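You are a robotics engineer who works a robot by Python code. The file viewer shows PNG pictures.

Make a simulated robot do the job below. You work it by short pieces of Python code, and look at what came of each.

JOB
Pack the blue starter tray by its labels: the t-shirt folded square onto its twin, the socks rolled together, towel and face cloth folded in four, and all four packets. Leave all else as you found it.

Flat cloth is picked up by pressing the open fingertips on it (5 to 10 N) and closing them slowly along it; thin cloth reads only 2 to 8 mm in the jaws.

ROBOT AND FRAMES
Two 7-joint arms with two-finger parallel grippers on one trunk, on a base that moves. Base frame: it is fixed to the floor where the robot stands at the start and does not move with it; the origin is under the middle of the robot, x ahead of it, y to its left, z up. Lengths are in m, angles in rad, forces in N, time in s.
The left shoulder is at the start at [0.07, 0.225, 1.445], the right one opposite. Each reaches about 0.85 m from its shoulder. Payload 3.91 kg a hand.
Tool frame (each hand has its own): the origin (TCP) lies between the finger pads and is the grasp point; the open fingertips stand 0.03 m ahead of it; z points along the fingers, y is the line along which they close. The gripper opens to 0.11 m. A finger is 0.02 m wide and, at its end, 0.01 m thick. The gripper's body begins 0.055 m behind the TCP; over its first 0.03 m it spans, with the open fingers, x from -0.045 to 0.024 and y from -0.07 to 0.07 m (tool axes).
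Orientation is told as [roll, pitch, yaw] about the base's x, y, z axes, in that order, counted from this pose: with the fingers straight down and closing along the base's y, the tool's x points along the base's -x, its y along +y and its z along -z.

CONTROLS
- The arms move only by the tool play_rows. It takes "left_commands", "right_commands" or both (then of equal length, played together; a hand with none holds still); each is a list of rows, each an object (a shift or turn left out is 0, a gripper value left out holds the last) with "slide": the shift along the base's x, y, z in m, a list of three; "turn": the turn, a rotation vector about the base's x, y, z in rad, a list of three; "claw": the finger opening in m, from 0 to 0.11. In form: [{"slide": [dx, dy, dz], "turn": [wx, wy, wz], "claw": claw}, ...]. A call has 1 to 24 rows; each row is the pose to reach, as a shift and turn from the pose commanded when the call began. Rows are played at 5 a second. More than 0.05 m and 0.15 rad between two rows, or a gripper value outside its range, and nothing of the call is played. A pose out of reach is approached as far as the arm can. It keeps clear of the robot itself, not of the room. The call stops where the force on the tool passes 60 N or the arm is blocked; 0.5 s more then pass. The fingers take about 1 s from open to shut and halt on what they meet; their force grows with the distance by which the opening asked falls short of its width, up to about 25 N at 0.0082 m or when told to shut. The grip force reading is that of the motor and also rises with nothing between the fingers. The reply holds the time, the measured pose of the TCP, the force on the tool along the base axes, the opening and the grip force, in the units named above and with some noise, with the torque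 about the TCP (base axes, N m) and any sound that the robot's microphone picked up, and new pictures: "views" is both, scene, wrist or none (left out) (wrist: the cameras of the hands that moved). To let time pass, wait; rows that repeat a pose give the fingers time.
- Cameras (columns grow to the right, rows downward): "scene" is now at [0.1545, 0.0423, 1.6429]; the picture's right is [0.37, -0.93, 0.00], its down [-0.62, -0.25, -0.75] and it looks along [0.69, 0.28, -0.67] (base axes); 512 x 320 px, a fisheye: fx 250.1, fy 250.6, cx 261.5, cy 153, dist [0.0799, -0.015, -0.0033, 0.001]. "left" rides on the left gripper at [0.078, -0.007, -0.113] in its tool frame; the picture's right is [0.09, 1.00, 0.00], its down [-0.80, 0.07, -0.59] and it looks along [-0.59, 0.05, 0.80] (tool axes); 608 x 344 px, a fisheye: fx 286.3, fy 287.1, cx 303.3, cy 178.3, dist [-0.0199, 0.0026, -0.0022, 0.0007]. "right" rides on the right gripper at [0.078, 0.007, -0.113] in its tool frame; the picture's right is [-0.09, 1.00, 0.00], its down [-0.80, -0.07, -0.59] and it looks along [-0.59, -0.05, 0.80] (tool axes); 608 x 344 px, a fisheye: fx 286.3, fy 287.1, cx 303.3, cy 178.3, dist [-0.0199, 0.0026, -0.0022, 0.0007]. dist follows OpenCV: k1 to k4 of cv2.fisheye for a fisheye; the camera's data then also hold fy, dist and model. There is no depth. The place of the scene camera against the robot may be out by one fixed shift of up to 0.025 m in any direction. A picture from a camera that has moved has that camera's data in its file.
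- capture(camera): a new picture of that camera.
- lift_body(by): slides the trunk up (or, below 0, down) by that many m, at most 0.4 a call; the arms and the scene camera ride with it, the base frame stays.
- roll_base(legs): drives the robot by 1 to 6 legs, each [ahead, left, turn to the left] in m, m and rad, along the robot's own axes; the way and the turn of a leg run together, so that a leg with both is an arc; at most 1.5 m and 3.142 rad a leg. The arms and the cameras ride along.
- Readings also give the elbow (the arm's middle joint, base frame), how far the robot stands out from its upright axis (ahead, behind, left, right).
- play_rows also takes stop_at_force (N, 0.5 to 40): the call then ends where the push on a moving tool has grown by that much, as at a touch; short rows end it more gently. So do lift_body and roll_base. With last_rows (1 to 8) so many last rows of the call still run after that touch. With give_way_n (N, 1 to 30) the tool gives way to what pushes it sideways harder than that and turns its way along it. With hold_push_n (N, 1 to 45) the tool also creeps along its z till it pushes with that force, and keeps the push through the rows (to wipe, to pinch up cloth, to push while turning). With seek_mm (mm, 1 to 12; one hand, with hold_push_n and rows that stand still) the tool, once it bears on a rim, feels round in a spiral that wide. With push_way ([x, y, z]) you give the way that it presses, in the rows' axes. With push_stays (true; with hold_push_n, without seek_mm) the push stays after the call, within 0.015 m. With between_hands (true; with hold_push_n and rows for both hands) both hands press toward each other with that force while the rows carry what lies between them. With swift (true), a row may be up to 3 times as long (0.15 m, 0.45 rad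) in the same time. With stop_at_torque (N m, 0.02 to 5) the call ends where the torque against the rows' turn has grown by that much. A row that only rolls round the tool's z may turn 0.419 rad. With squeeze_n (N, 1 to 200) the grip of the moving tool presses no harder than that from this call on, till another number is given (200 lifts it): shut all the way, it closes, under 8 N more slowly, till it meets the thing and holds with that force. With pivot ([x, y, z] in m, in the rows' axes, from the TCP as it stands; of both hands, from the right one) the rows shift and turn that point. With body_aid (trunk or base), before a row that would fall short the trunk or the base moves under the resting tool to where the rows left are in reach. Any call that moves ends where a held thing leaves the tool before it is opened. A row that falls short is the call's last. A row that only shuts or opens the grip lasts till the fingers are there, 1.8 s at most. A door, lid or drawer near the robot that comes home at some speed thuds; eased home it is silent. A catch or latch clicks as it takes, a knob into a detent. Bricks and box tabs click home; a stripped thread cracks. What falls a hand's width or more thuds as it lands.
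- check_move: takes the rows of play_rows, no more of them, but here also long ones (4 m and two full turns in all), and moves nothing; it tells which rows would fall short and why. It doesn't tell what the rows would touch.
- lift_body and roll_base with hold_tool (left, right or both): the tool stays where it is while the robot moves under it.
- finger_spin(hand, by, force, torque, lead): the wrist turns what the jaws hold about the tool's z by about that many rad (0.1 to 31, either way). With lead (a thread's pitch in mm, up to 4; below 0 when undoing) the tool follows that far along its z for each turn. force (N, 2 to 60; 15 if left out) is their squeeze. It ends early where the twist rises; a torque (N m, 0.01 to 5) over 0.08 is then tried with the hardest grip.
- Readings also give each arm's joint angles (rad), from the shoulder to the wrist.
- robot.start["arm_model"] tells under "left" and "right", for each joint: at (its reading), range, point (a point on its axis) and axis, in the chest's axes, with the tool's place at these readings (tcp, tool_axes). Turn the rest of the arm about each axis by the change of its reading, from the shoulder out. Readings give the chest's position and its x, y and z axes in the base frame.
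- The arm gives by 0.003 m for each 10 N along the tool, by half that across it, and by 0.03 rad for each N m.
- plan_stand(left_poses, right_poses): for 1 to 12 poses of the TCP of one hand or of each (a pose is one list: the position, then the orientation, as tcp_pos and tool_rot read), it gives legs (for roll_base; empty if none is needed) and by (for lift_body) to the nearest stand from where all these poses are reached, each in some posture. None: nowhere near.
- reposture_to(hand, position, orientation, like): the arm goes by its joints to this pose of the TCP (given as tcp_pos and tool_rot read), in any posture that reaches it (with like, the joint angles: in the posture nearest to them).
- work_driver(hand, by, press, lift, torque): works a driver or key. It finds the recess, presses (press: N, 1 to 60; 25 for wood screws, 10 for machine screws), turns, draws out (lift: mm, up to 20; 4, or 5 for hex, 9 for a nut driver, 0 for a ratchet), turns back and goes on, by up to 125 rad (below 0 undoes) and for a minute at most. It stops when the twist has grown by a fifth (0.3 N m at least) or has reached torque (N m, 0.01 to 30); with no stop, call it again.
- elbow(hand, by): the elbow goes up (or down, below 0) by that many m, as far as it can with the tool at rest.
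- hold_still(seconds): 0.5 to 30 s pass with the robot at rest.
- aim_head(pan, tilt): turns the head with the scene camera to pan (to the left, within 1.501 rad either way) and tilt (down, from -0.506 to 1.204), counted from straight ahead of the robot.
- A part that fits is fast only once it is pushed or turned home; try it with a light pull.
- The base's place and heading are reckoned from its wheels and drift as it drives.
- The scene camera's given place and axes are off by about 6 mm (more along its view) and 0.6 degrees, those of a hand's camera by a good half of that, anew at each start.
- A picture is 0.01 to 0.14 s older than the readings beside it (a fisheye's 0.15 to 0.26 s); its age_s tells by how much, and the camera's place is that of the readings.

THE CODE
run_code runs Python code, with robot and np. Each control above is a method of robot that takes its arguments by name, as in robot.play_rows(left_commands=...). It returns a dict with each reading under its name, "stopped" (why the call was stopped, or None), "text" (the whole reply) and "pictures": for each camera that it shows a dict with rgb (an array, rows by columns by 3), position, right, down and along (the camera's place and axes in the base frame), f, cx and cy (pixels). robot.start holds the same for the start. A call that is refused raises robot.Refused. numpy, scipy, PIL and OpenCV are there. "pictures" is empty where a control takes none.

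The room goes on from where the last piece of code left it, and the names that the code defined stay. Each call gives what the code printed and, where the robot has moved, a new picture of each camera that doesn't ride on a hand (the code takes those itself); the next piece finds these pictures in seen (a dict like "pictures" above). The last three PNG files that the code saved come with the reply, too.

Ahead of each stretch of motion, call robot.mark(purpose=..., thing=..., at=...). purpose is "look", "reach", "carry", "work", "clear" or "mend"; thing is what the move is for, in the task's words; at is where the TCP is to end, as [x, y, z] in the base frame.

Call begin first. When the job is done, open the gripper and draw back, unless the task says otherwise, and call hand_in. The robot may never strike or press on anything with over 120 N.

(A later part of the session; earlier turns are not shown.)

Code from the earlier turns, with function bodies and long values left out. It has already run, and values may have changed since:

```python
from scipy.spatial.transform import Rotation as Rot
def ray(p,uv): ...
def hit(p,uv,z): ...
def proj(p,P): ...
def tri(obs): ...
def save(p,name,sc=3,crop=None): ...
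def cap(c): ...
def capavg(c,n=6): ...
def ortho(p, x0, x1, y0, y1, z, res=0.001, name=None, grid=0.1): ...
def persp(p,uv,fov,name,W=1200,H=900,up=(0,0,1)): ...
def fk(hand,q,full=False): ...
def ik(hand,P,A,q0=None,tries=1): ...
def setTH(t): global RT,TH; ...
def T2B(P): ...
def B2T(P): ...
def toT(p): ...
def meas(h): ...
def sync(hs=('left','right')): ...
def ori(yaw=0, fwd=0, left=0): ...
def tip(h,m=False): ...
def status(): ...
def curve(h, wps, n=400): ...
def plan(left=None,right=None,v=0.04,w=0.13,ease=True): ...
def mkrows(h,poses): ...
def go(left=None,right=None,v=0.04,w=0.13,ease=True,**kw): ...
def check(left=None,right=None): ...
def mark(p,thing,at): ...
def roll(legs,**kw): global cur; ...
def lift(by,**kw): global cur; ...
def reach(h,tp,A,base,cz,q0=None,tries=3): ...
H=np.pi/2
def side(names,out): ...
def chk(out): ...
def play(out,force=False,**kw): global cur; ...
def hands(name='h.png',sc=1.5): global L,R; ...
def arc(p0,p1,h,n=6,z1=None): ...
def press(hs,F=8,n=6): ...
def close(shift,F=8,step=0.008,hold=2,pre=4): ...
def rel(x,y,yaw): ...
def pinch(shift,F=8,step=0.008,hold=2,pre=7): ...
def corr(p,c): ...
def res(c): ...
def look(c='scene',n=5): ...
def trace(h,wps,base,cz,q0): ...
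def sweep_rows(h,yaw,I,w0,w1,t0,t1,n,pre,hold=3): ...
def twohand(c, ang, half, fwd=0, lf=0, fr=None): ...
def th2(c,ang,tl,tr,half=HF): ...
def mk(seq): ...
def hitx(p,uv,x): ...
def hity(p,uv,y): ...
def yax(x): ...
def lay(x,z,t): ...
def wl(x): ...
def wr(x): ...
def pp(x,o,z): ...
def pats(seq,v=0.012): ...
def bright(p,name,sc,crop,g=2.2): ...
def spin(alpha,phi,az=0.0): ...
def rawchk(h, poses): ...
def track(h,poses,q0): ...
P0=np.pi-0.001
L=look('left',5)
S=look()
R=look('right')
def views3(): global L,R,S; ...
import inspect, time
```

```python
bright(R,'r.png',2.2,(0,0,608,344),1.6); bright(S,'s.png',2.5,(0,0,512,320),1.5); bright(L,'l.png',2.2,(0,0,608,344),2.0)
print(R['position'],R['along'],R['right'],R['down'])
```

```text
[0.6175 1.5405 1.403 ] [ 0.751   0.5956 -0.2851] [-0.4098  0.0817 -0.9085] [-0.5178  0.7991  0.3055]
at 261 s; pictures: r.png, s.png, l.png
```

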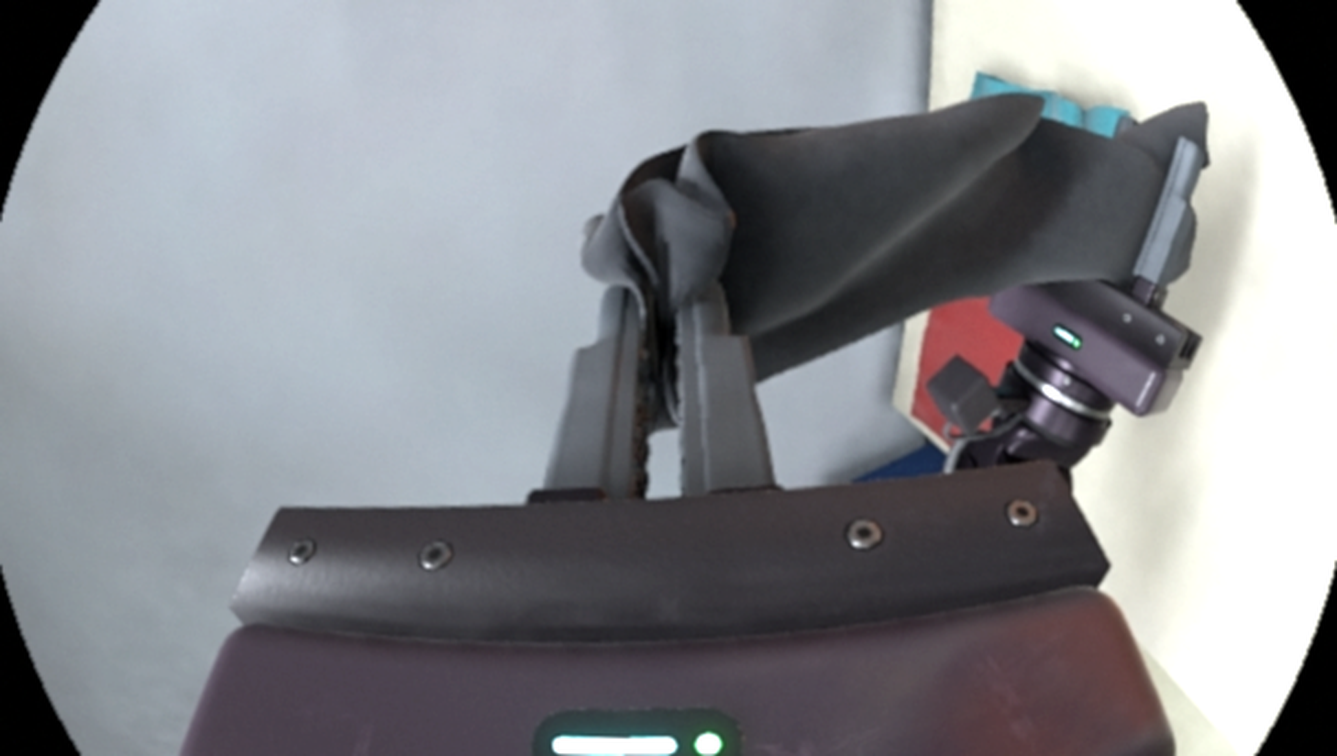

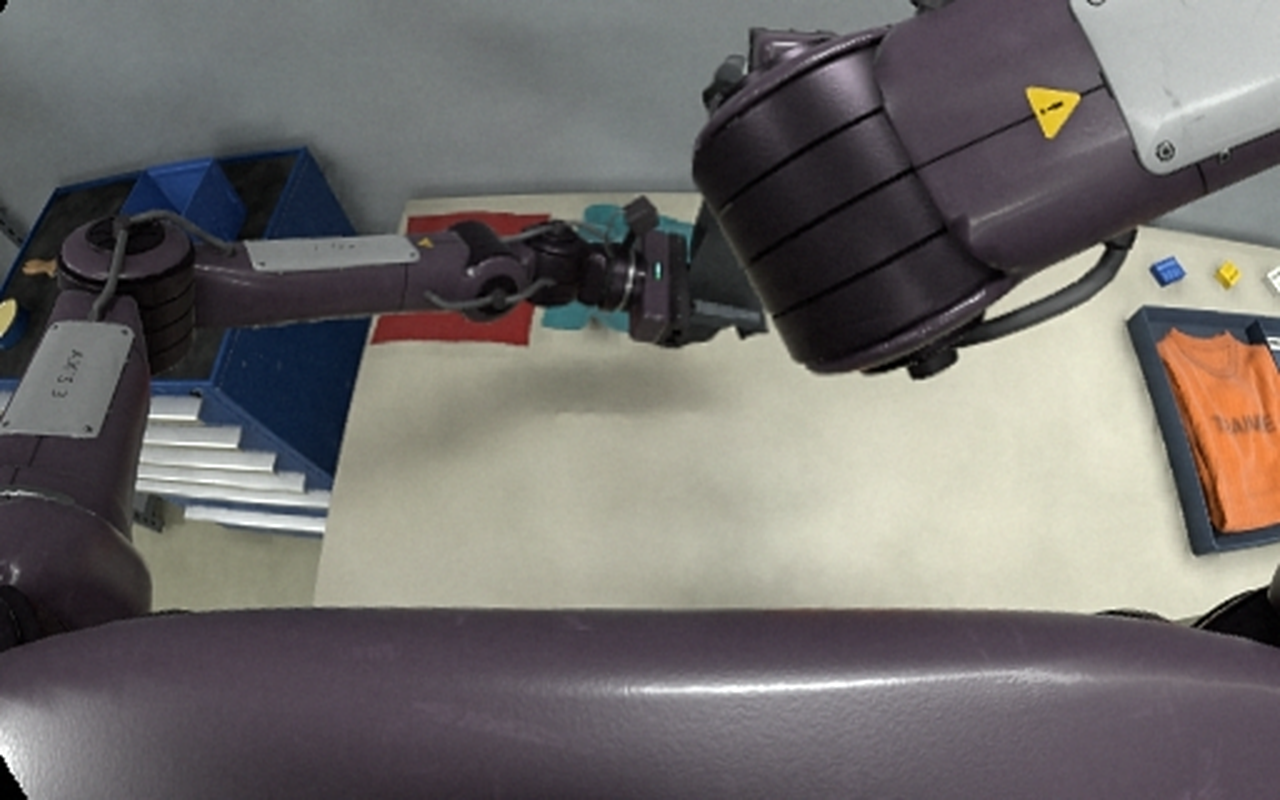

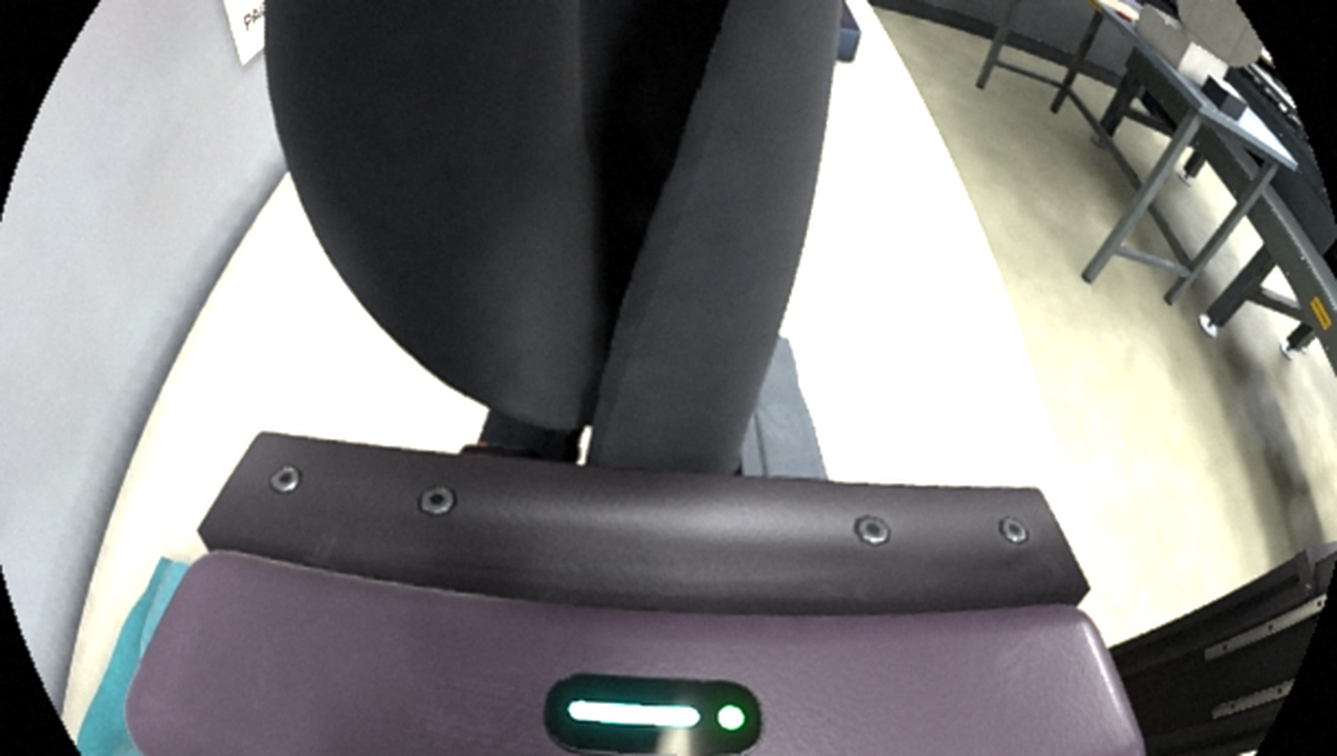

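```python
import os,glob
print(sorted([(round(os.path.getmtime(f)-time.time()),f) for f in glob.glob('*.png')])[-20:])
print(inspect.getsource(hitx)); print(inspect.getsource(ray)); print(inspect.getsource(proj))
for nm,(u,v) in dict(heel=(1043,100),nearToe=(1196,235),farToeA=(1203,103),farToeB=(1208,165),farEdge=(1130,125),instep=(1050,281),instep2=(900,315),cuffA=(705,135),cuffB=(760,380)).items():
    print(nm,[np.round(hitx(R,u/2.2,v/2.2,x),3) for x in (0.73,0.75,0.78)])
for (u,v) in [(265,10),(270,100),(300,210),(400,340),(480,400),(560,428)]:
    print((u,v),[np.round(hity(L,u/2.2,v/2.2,y),3) for y in (1.58,1.62,1.66)])
bright(R,'r.png',7,(420,20,580,150),2.0)
```

```text
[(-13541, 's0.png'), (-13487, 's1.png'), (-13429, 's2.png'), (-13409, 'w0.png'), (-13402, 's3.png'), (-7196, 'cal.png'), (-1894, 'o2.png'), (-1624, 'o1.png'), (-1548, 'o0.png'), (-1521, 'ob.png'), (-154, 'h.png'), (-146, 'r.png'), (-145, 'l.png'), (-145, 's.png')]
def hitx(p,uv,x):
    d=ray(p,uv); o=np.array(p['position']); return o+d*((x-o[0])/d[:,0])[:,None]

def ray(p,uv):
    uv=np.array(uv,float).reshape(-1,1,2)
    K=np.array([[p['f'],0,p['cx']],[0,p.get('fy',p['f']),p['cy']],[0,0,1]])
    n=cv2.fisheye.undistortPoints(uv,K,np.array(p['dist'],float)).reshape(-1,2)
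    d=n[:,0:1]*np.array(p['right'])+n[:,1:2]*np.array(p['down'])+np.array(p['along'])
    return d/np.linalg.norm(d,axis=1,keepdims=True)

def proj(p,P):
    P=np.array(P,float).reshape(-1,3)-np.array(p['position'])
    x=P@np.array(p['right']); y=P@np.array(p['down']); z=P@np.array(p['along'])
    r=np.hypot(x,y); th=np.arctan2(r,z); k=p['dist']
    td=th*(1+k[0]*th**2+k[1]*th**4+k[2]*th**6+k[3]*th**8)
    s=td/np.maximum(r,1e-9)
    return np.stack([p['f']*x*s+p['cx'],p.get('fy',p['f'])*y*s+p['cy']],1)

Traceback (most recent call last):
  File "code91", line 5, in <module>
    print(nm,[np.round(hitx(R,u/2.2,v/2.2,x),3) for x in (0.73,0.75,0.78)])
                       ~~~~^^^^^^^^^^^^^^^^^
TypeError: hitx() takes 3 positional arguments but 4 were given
at 261 s; pictures: none, as the robot has not moved
```

```python
for nm,(u,v) in dict(heel=(1043,100),nearToe=(1196,235),farToeA=(1203,103),farToeB=(1208,165),farEdge=(1130,125),instep=(1050,281),instep2=(900,315),cuffA=(705,135),cuffB=(760,380)).items():
    print(nm,[np.round(hitx(R,(u/2.2,v/2.2),x)[0],3) for x in (0.73,0.75,0.78,0.81)])
for (u,v) in [(265,10),(270,100),(300,210),(400,340),(480,400),(560,428)]:
    print((u,v),[np.round(hity(L,(u/2.2,v/2.2),y)[0],3) for y in (1.58,1.62,1.66)])
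bright(R,'r.png',7,(420,20,580,150),2.0)
from PIL import Image
Image.open('o2.png').save('old2.png'); Image.open('o0.png').save('old0.png')
```

```text
heel [array([0.73 , 1.569, 1.229]), array([0.75 , 1.574, 1.198]), array([0.78 , 1.582, 1.152]), array([0.81 , 1.589, 1.105])]
nearToe [array([0.73 , 1.644, 1.035]), array([0.75 , 1.662, 0.97 ]), array([0.78 , 1.69 , 0.872]), array([0.81 , 1.717, 0.774])]
farToeA [array([0.73 , 1.567, 1.071]), array([0.75 , 1.571, 1.012]), array([0.78 , 1.578, 0.923]), array([0.81 , 1.585, 0.834])]
farToeB [array([0.73 , 1.601, 1.043]), array([0.75 , 1.612, 0.979]), array([0.78 , 1.628, 0.883]), array([0.81 , 1.644, 0.787])]
farEdge [array([0.73 , 1.578, 1.161]), array([0.75 , 1.585, 1.117]), array([0.78 , 1.595, 1.053]), array([0.81 , 1.605, 0.988])]
instep [array([0.73 , 1.638, 1.205]), array([0.75 , 1.655, 1.17 ]), array([0.78 , 1.681, 1.117]), array([0.81 , 1.707, 1.065])]
instep2 [array([0.73 , 1.63 , 1.287]), array([0.75 , 1.646, 1.266]), array([0.78 , 1.67 , 1.235]), array([0.81 , 1.694, 1.204])]
cuffA [array([0.73 , 1.571, 1.347]), array([0.75 , 1.576, 1.337]), array([0.78 , 1.584, 1.322]), array([0.81 , 1.592, 1.307])]
cuffB [array([0.73 , 1.636, 1.335]), array([0.75 , 1.653, 1.322]), array([0.78 , 1.678, 1.304]), array([0.81 , 1.703, 1.286])]
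(265, 10) [array([0.846, 1.58 , 1.156]), array([0.817, 1.62 , 1.171]), array([0.788, 1.66 , 1.185])]
(270, 100) [array([0.852, 1.58 , 1.133]), array([0.821, 1.62 , 1.155]), array([0.79 , 1.66 , 1.177])]
(300, 210) [array([0.855, 1.58 , 1.097]), array([0.823, 1.62 , 1.131]), array([0.791, 1.66 , 1.166])]
(400, 340) [array([0.838, 1.58 , 1.041]), array([0.812, 1.62 , 1.094]), array([0.785, 1.66 , 1.148])]
(480, 400) [array([0.815, 1.58 , 1.008]), array([0.797, 1.62 , 1.073]), array([0.778, 1.66 , 1.137])]
(560, 428) [array([0.787, 1.58 , 0.992]), array([0.778, 1.62 , 1.062]), array([0.769, 1.66 , 1.132])]
at 261 s; pictures: r.png, old2.png, old0.png
```

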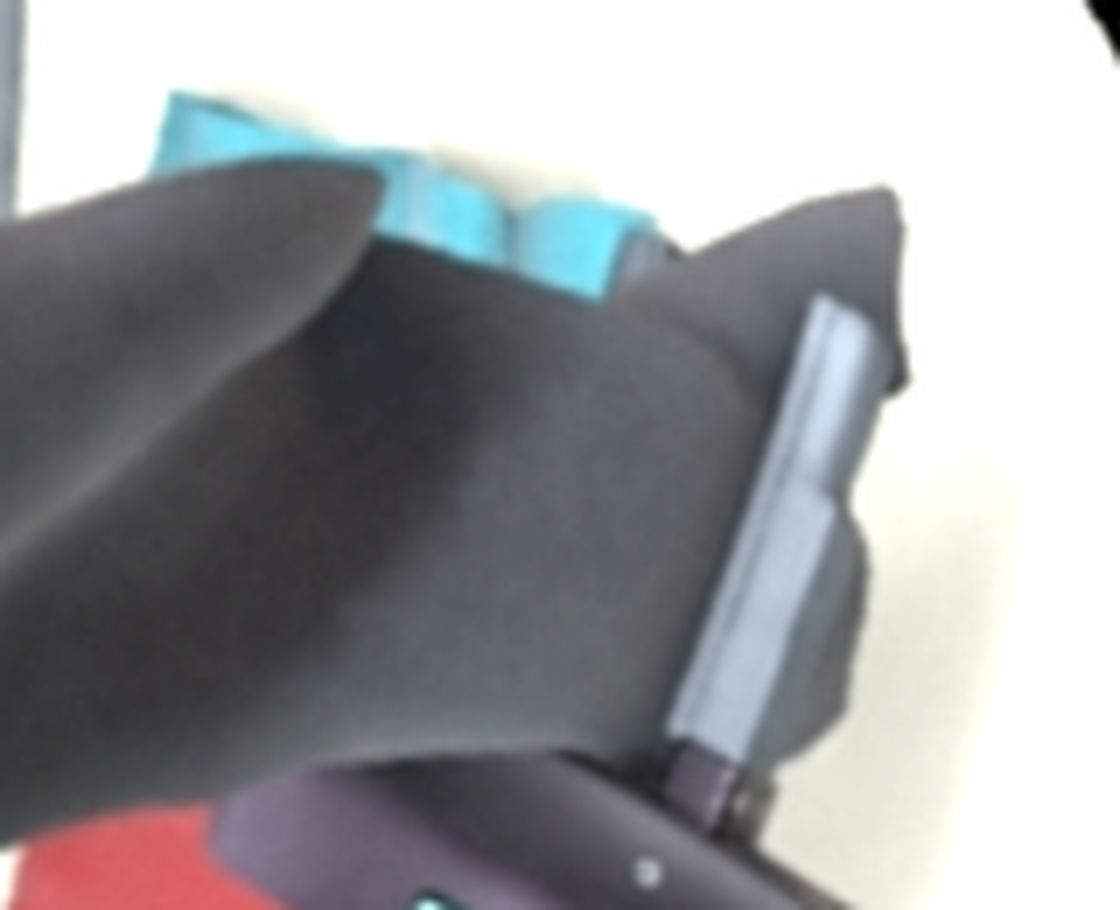

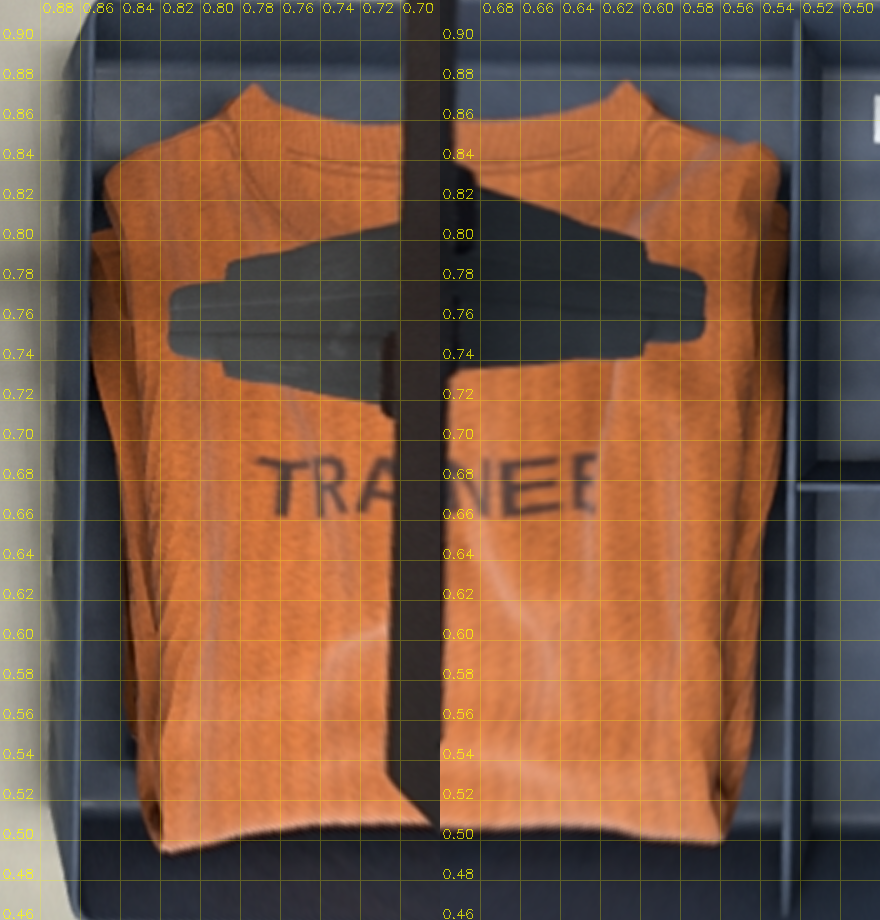

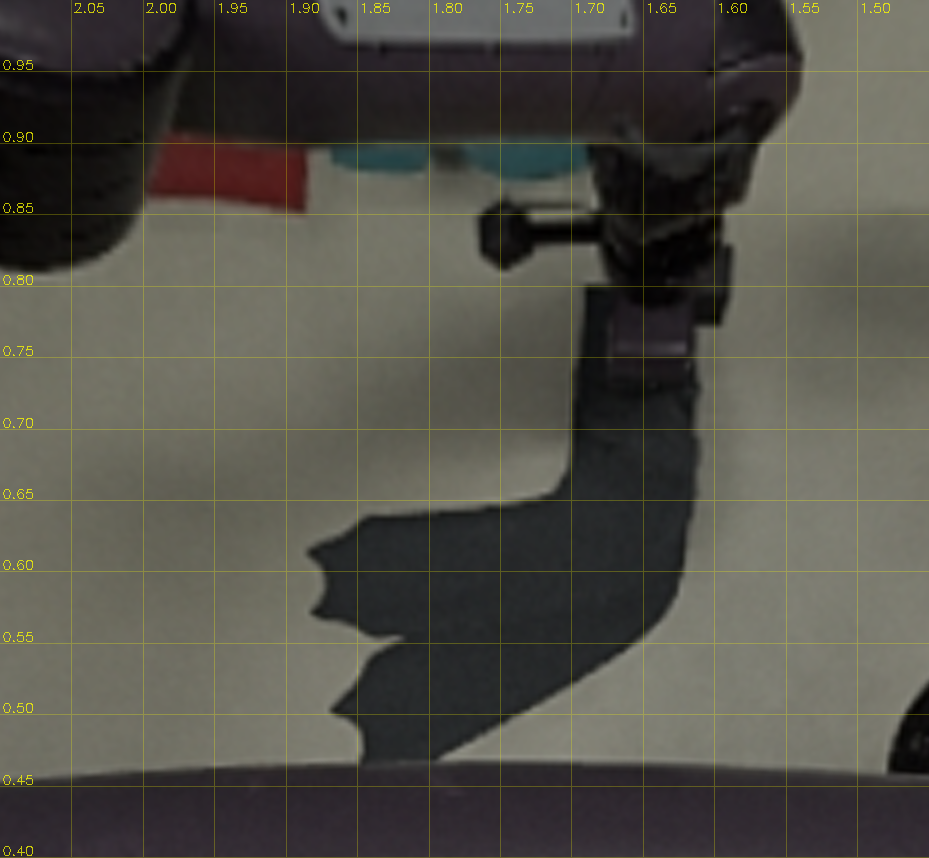

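```python
Rz=lambda a: Rot.from_rotvec([0,0,a]).as_matrix()
AR=Rz(0.9)@ori(H,1.15)
pl=plan(left=[((0.752,1.595,1.075),spin(0.35,P0),0.10),((0.752,1.60,1.075),spin(0.3,P0),0.10)],
        right=[((0.750,1.619,1.351),Rz(0.25)@ori(H,1.15),None),((0.750,1.619,1.351),AR,None)],w=0.12)
print(chk(pl))
mark('work','socks: bring the toes face to face',(0.75,1.619,1.351))
play(pl); robot.hold_still(seconds=1.0); status(); views3()
bright(R,'r.png',2.2,(0,0,608,344),1.6); bright(S,'s.png',2.5,(0,0,512,320),1.5); bright(L,'l.png',2.2,(0,0,608,344),2.0)
```

```text
every row is in reach
left tip [0.7519 1.5995 1.0753] z [-0.   -0.96 -0.29] y [-1.  0. -0.] w 0.0998 gf 0.0 F [0.1 0.2 1.2] elb [0.58 2.05 1.35] q [ 1.25  0.51 -2.03  1.4   0.18  0.55 -2.  ]
right tip [0.7505 1.6192 1.3511] z [ 0.57  0.72 -0.4 ] y [-0.25 -0.31 -0.91] w 0.007 gf 24.9 F [-1.4 -1.   0.3] elb [0.4  1.19 1.49] q [ 2.19  1.33 -2.13  2.35 -0.36 -0.01  0.15]
base [0.257 1.7  ] -0.008 chest z 1.4434 t 266.2 stopped None
EXTRA ["left joints allow a turn about the tool's z of: [1.396, -6.109]", "right joints allow a turn about the tool's z of: [2.793, -3.142]"]
at 269 s; pictures: scene, r.png, s.png, l.png
```

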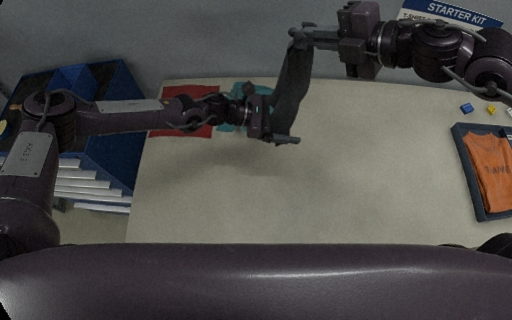

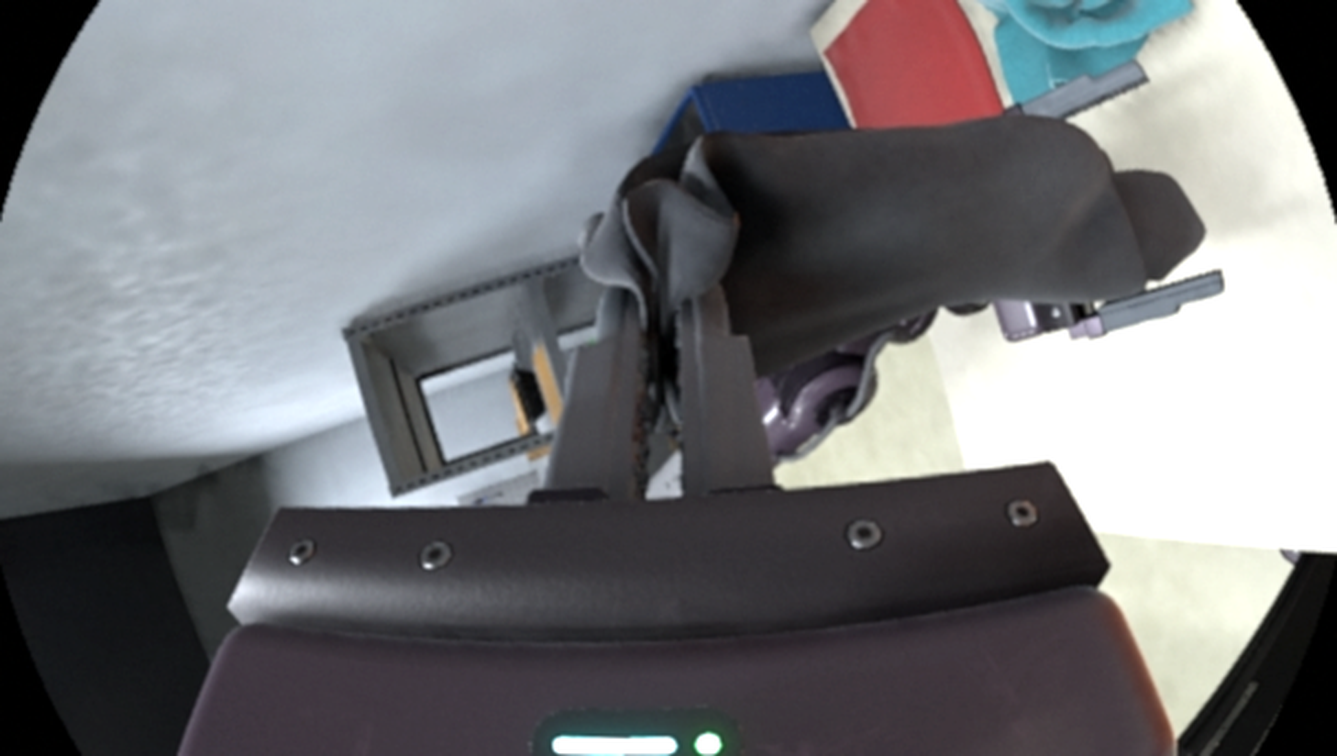

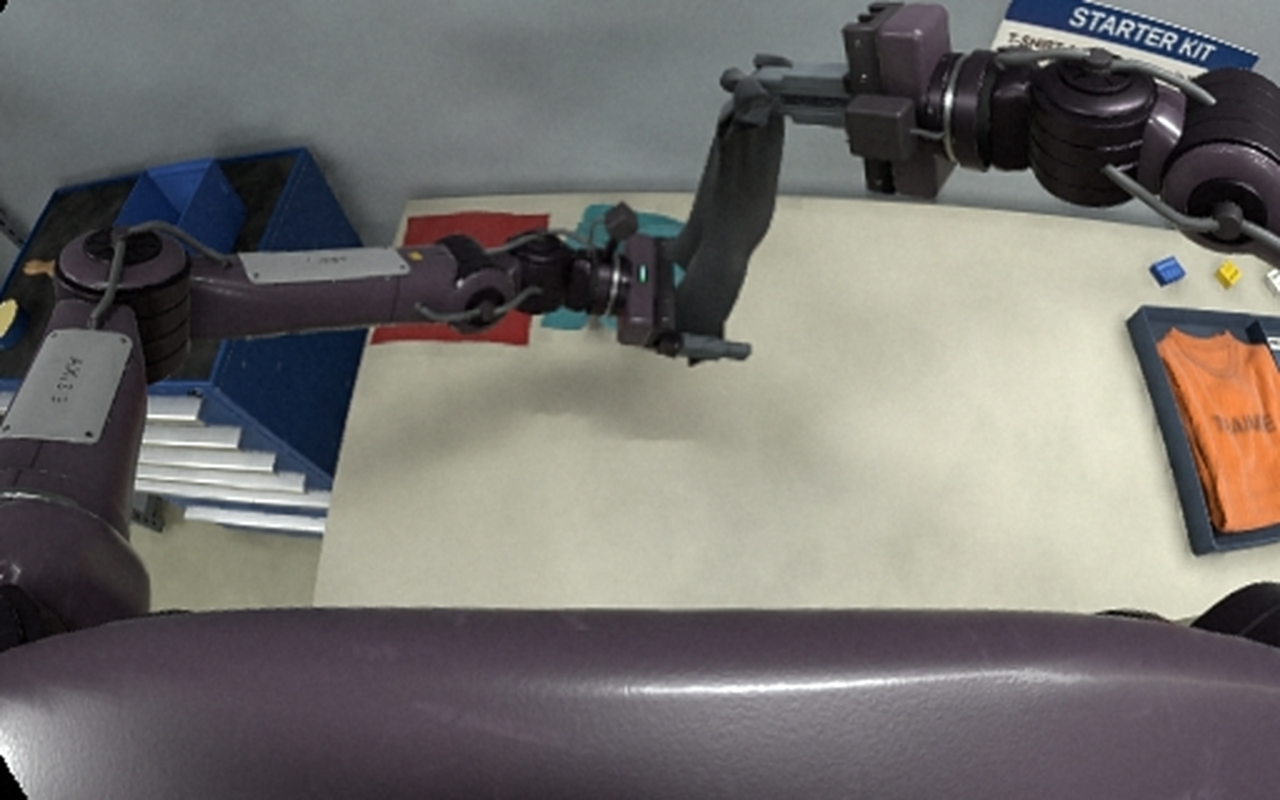

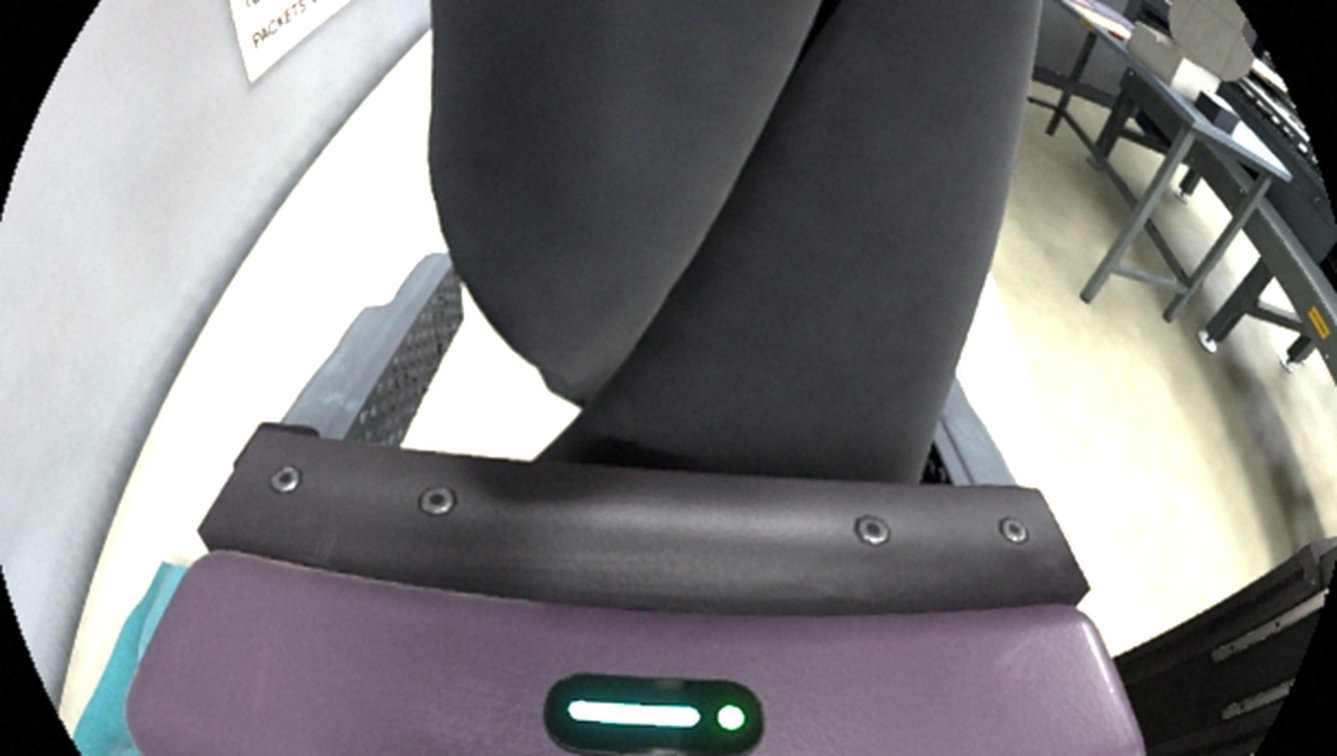

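```python
S=look('scene',8)
bright(S,'s.png',8,(235,15,335,160),2.2); bright(R,'r.png',6,(420,10,580,170),2.0)
for nm,(u,v) in dict(farToeTip=(1205,228),farToeA=(1165,172),farToeB=(1160,280),heel=(1075,125),e2=(1140,285),e3=(1000,297)).items():
    print(nm,[np.round(hit(R,(u/2.2,v/2.2),z)[0],3) for z in (1.03,1.06,1.1,1.15,1.2)])
for (u,v) in [(580,408),(550,392),(465,285),(432,170),(690,260),(800,60),(535,460),(920,478),(990,270),(1035,20)]:
    print((u,v),[np.round(hity(L,(u/2.2,v/2.2),y)[0],3) for y in (1.60,1.63,1.66)])
```

```text
farToeTip [array([0.72 , 1.617, 1.03 ]), array([0.721, 1.605, 1.06 ]), array([0.722, 1.589, 1.1  ]), array([0.723, 1.568, 1.15 ]), array([0.724, 1.548, 1.2  ])]
farToeA [array([0.758, 1.631, 1.03 ]), array([0.755, 1.618, 1.06 ]), array([0.752, 1.6  , 1.1  ]), array([0.749, 1.577, 1.15 ]), array([0.745, 1.555, 1.2  ])]
farToeB [array([0.698, 1.661, 1.03 ]), array([0.701, 1.645, 1.06 ]), array([0.704, 1.624, 1.1  ]), array([0.708, 1.598, 1.15 ]), array([0.713, 1.571, 1.2  ])]
heel [array([0.807, 1.682, 1.03 ]), array([0.801, 1.664, 1.06 ]), array([0.792, 1.641, 1.1  ]), array([0.782, 1.612, 1.15 ]), array([0.771, 1.583, 1.2  ])]
e2 [array([0.699, 1.677, 1.03 ]), array([0.701, 1.66 , 1.06 ]), array([0.704, 1.637, 1.1  ]), array([0.709, 1.609, 1.15 ]), array([0.713, 1.58 , 1.2  ])]
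e3 [array([0.718, 1.806, 1.03 ]), array([0.718, 1.779, 1.06 ]), array([0.72 , 1.742, 1.1  ]), array([0.721, 1.696, 1.15 ]), array([0.723, 1.65 , 1.2  ])]
(580, 408) [array([0.777, 1.6  , 1.028]), array([0.773, 1.63 , 1.071]), array([0.768, 1.66 , 1.115])]
(550, 392) [array([0.786, 1.6  , 1.036]), array([0.779, 1.63 , 1.077]), array([0.772, 1.66 , 1.118])]
(465, 285) [array([0.806, 1.6  , 1.08 ]), array([0.794, 1.63 , 1.11 ]), array([0.782, 1.66 , 1.139])]
(432, 170) [array([0.809, 1.6  , 1.116]), array([0.796, 1.63 , 1.136]), array([0.783, 1.66 , 1.156])]
(690, 260) [array([0.749, 1.6  , 1.093]), array([0.752, 1.63 , 1.119]), array([0.755, 1.66 , 1.146])]
(800, 60) [array([0.734, 1.6  , 1.147]), array([0.741, 1.63 , 1.159]), array([0.747, 1.66 , 1.171])]
(535, 460) [array([0.795, 1.6  , 0.993]), array([0.786, 1.63 , 1.045]), array([0.776, 1.66 , 1.098])]
(920, 478) [array([0.647, 1.6  , 0.995]), array([0.677, 1.63 , 1.047]), array([0.706, 1.66 , 1.099])]
(990, 270) [array([0.672, 1.6  , 1.102]), array([0.695, 1.63 , 1.126]), array([0.718, 1.66 , 1.15 ])]
(1035, 20) [array([0.689, 1.6  , 1.168]), array([0.708, 1.63 , 1.175]), array([0.726, 1.66 , 1.181])]
at 272 s; pictures: s.png, r.png
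```

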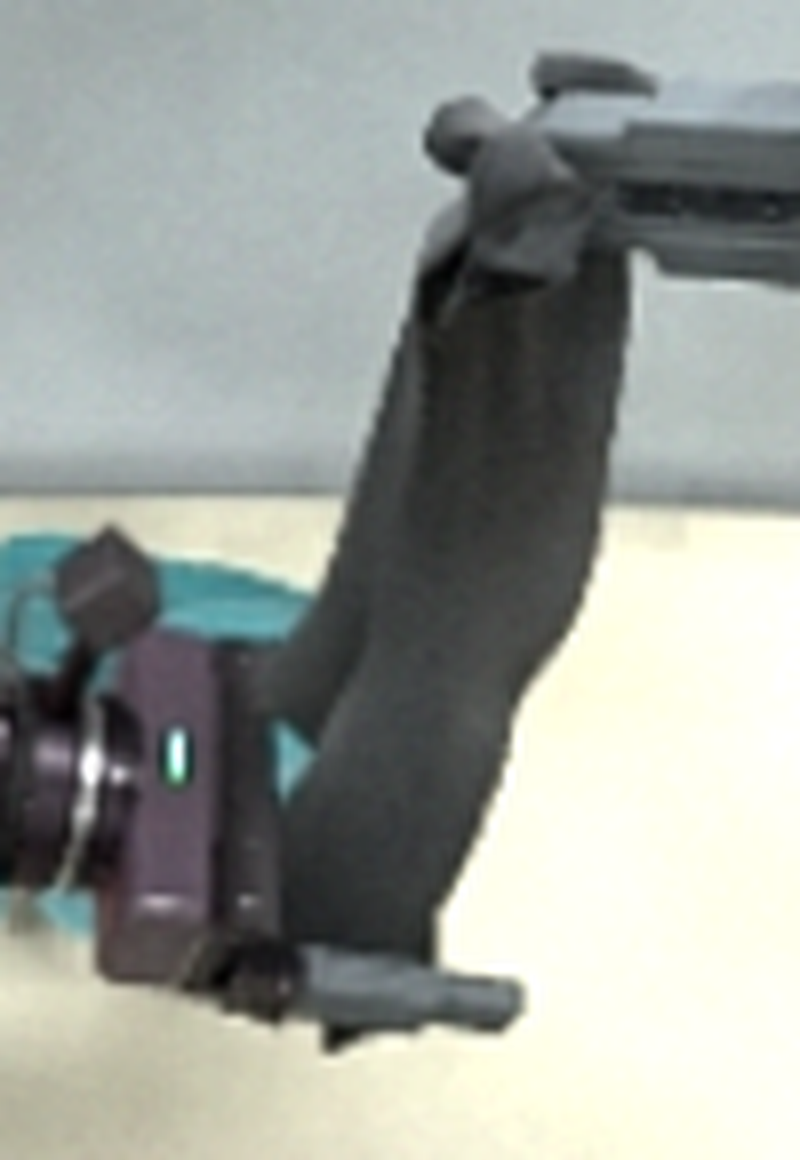

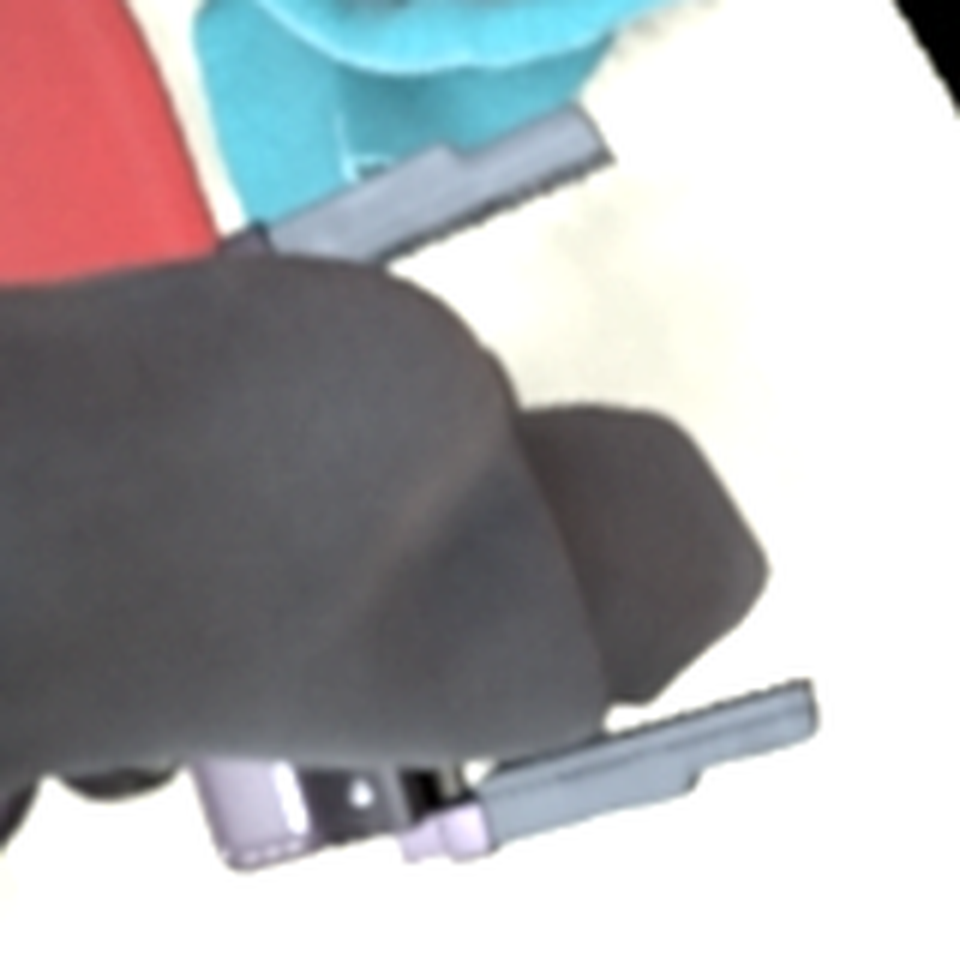

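```python
def near2(p,uv,q,uv2):
    d1=ray(p,uv)[0];d2=ray(q,uv2)[0];o1=np.array(p['position']);o2=np.array(q['position'])
    t=np.linalg.lstsq(np.c_[d1,-d2],o2-o1,rcond=None)[0]; a=o1+t[0]*d1;b=o2+t[1]*d2
    return np.round((a+b)/2,3),round(np.linalg.norm(a-b),4)
sp=lambda u,v:(235+u/8,15+v/8)
print(near2(S,sp(315,745),L,(565/2.2,400/2.2)))
print(near2(S,sp(255,700),L,(565/2.2,400/2.2)))
print(near2(S,sp(255,700),L,(440/2.2,200/2.2)))
print('toe',near2(S,sp(330,1050),R,(420+768/6,10+570/6)),near2(S,sp(330,1050),R,(420+650/6,10+700/6)))
print('finger tip', near2(S,sp(522,1000),R,(420+815/6,10+705/6)))
# palm outline in the scene picture
A=meas('left')[1]; p=meas('left')[0]
pts=[p+A@np.array([x,y,-0.055]) for x in (0.024,-0.045) for y in (-0.07,0.07)]
print(np.round(pts,3)); print((proj(S,pts)-[235,15])*8)
bright(L,'l.png',4,(150,0,480,250),2.6)
```

```text
(array([0.768, 1.664, 1.118]), np.float64(0.0067))
(array([0.764, 1.684, 1.146]), np.float64(0.0067))
(array([0.763, 1.685, 1.162]), np.float64(0.0246))
toe (array([0.723, 1.648, 0.978]), np.float64(0.0215)) (array([0.7  , 1.658, 1.034]), np.float64(0.0036))
finger tip (array([0.695, 1.6  , 1.075]), np.float64(0.0051))
[[0.822 1.674 1.123]
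 [0.682 1.674 1.123]
 [0.822 1.694 1.057]
 [0.682 1.694 1.057]]
[[ 286.625   593.7739]
 [ 300.2031  965.375 ]
 [ 222.6552  717.3282]
 [ 227.6588 1071.1   ]]
at 272 s; pictures: l.png
```

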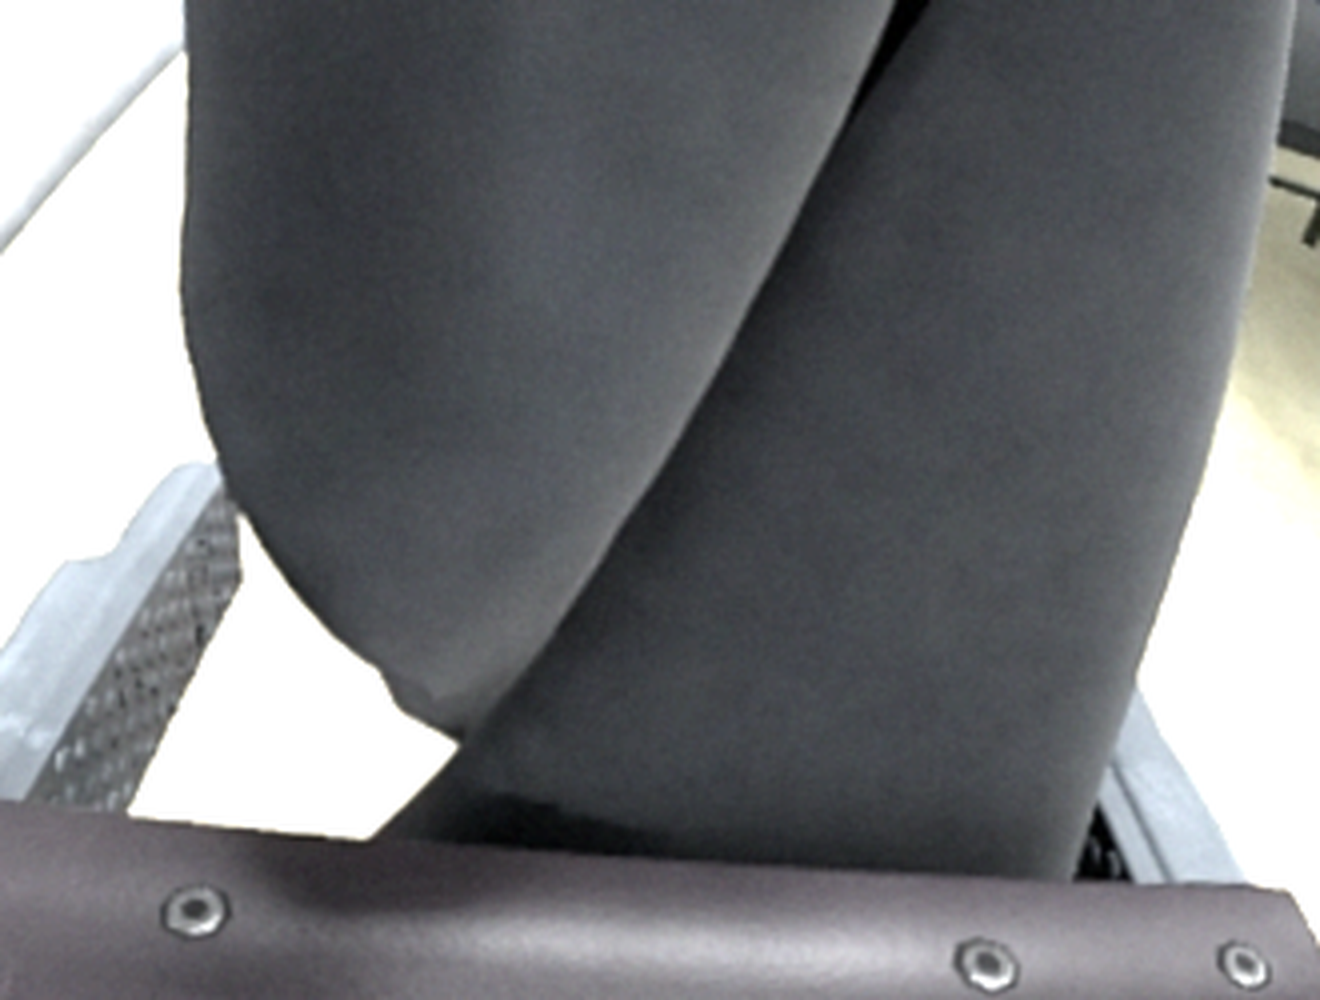

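```python
mark('reach','socks: toes',(0.74,1.61,1.06))
go(left=[((0.745,1.61,1.062),spin(0.25,P0),0.08),((0.742,1.61,1.06),spin(0.25,P0),0.05),((0.742,1.61,1.06),spin(0.25,P0),0.028)]); robot.hold_still(seconds=0.6); status()
L=look('left',4);R=look('right',4);S=look('scene',8)
bright(S,'s.png',7,(235,15,335,160),2.2); bright(R,'r.png',6,(420,10,580,170),2.0); bright(L,'l.png',3.5,(150,0,480,250),2.6)
```

```text
left tip [0.7419 1.6091 1.0608] z [-0.01 -0.97 -0.25] y [-1.    0.01  0.  ] w 0.0277 gf 0.2 F [-1.3  1.1 -2.2] elb [0.57 2.06 1.33] q [ 1.18  0.52 -2.03  1.37  0.23  0.61 -2.02]
right tip [0.7502 1.619  1.3512] z [ 0.57  0.72 -0.4 ] y [-0.25 -0.31 -0.91] w 0.007 gf 24.7 F [-1.4 -0.9 -0.2] elb [0.4  1.19 1.49] q [ 2.19  1.34 -2.13  2.35 -0.36 -0.01  0.15]
base [0.257 1.7  ] -0.008 chest z 1.4434 t 274.9 stopped None
EXTRA ["left joints allow a turn about the tool's z of: [1.396, -6.283]"]
at 277 s; pictures: scene, s.png, r.png, l.png
```

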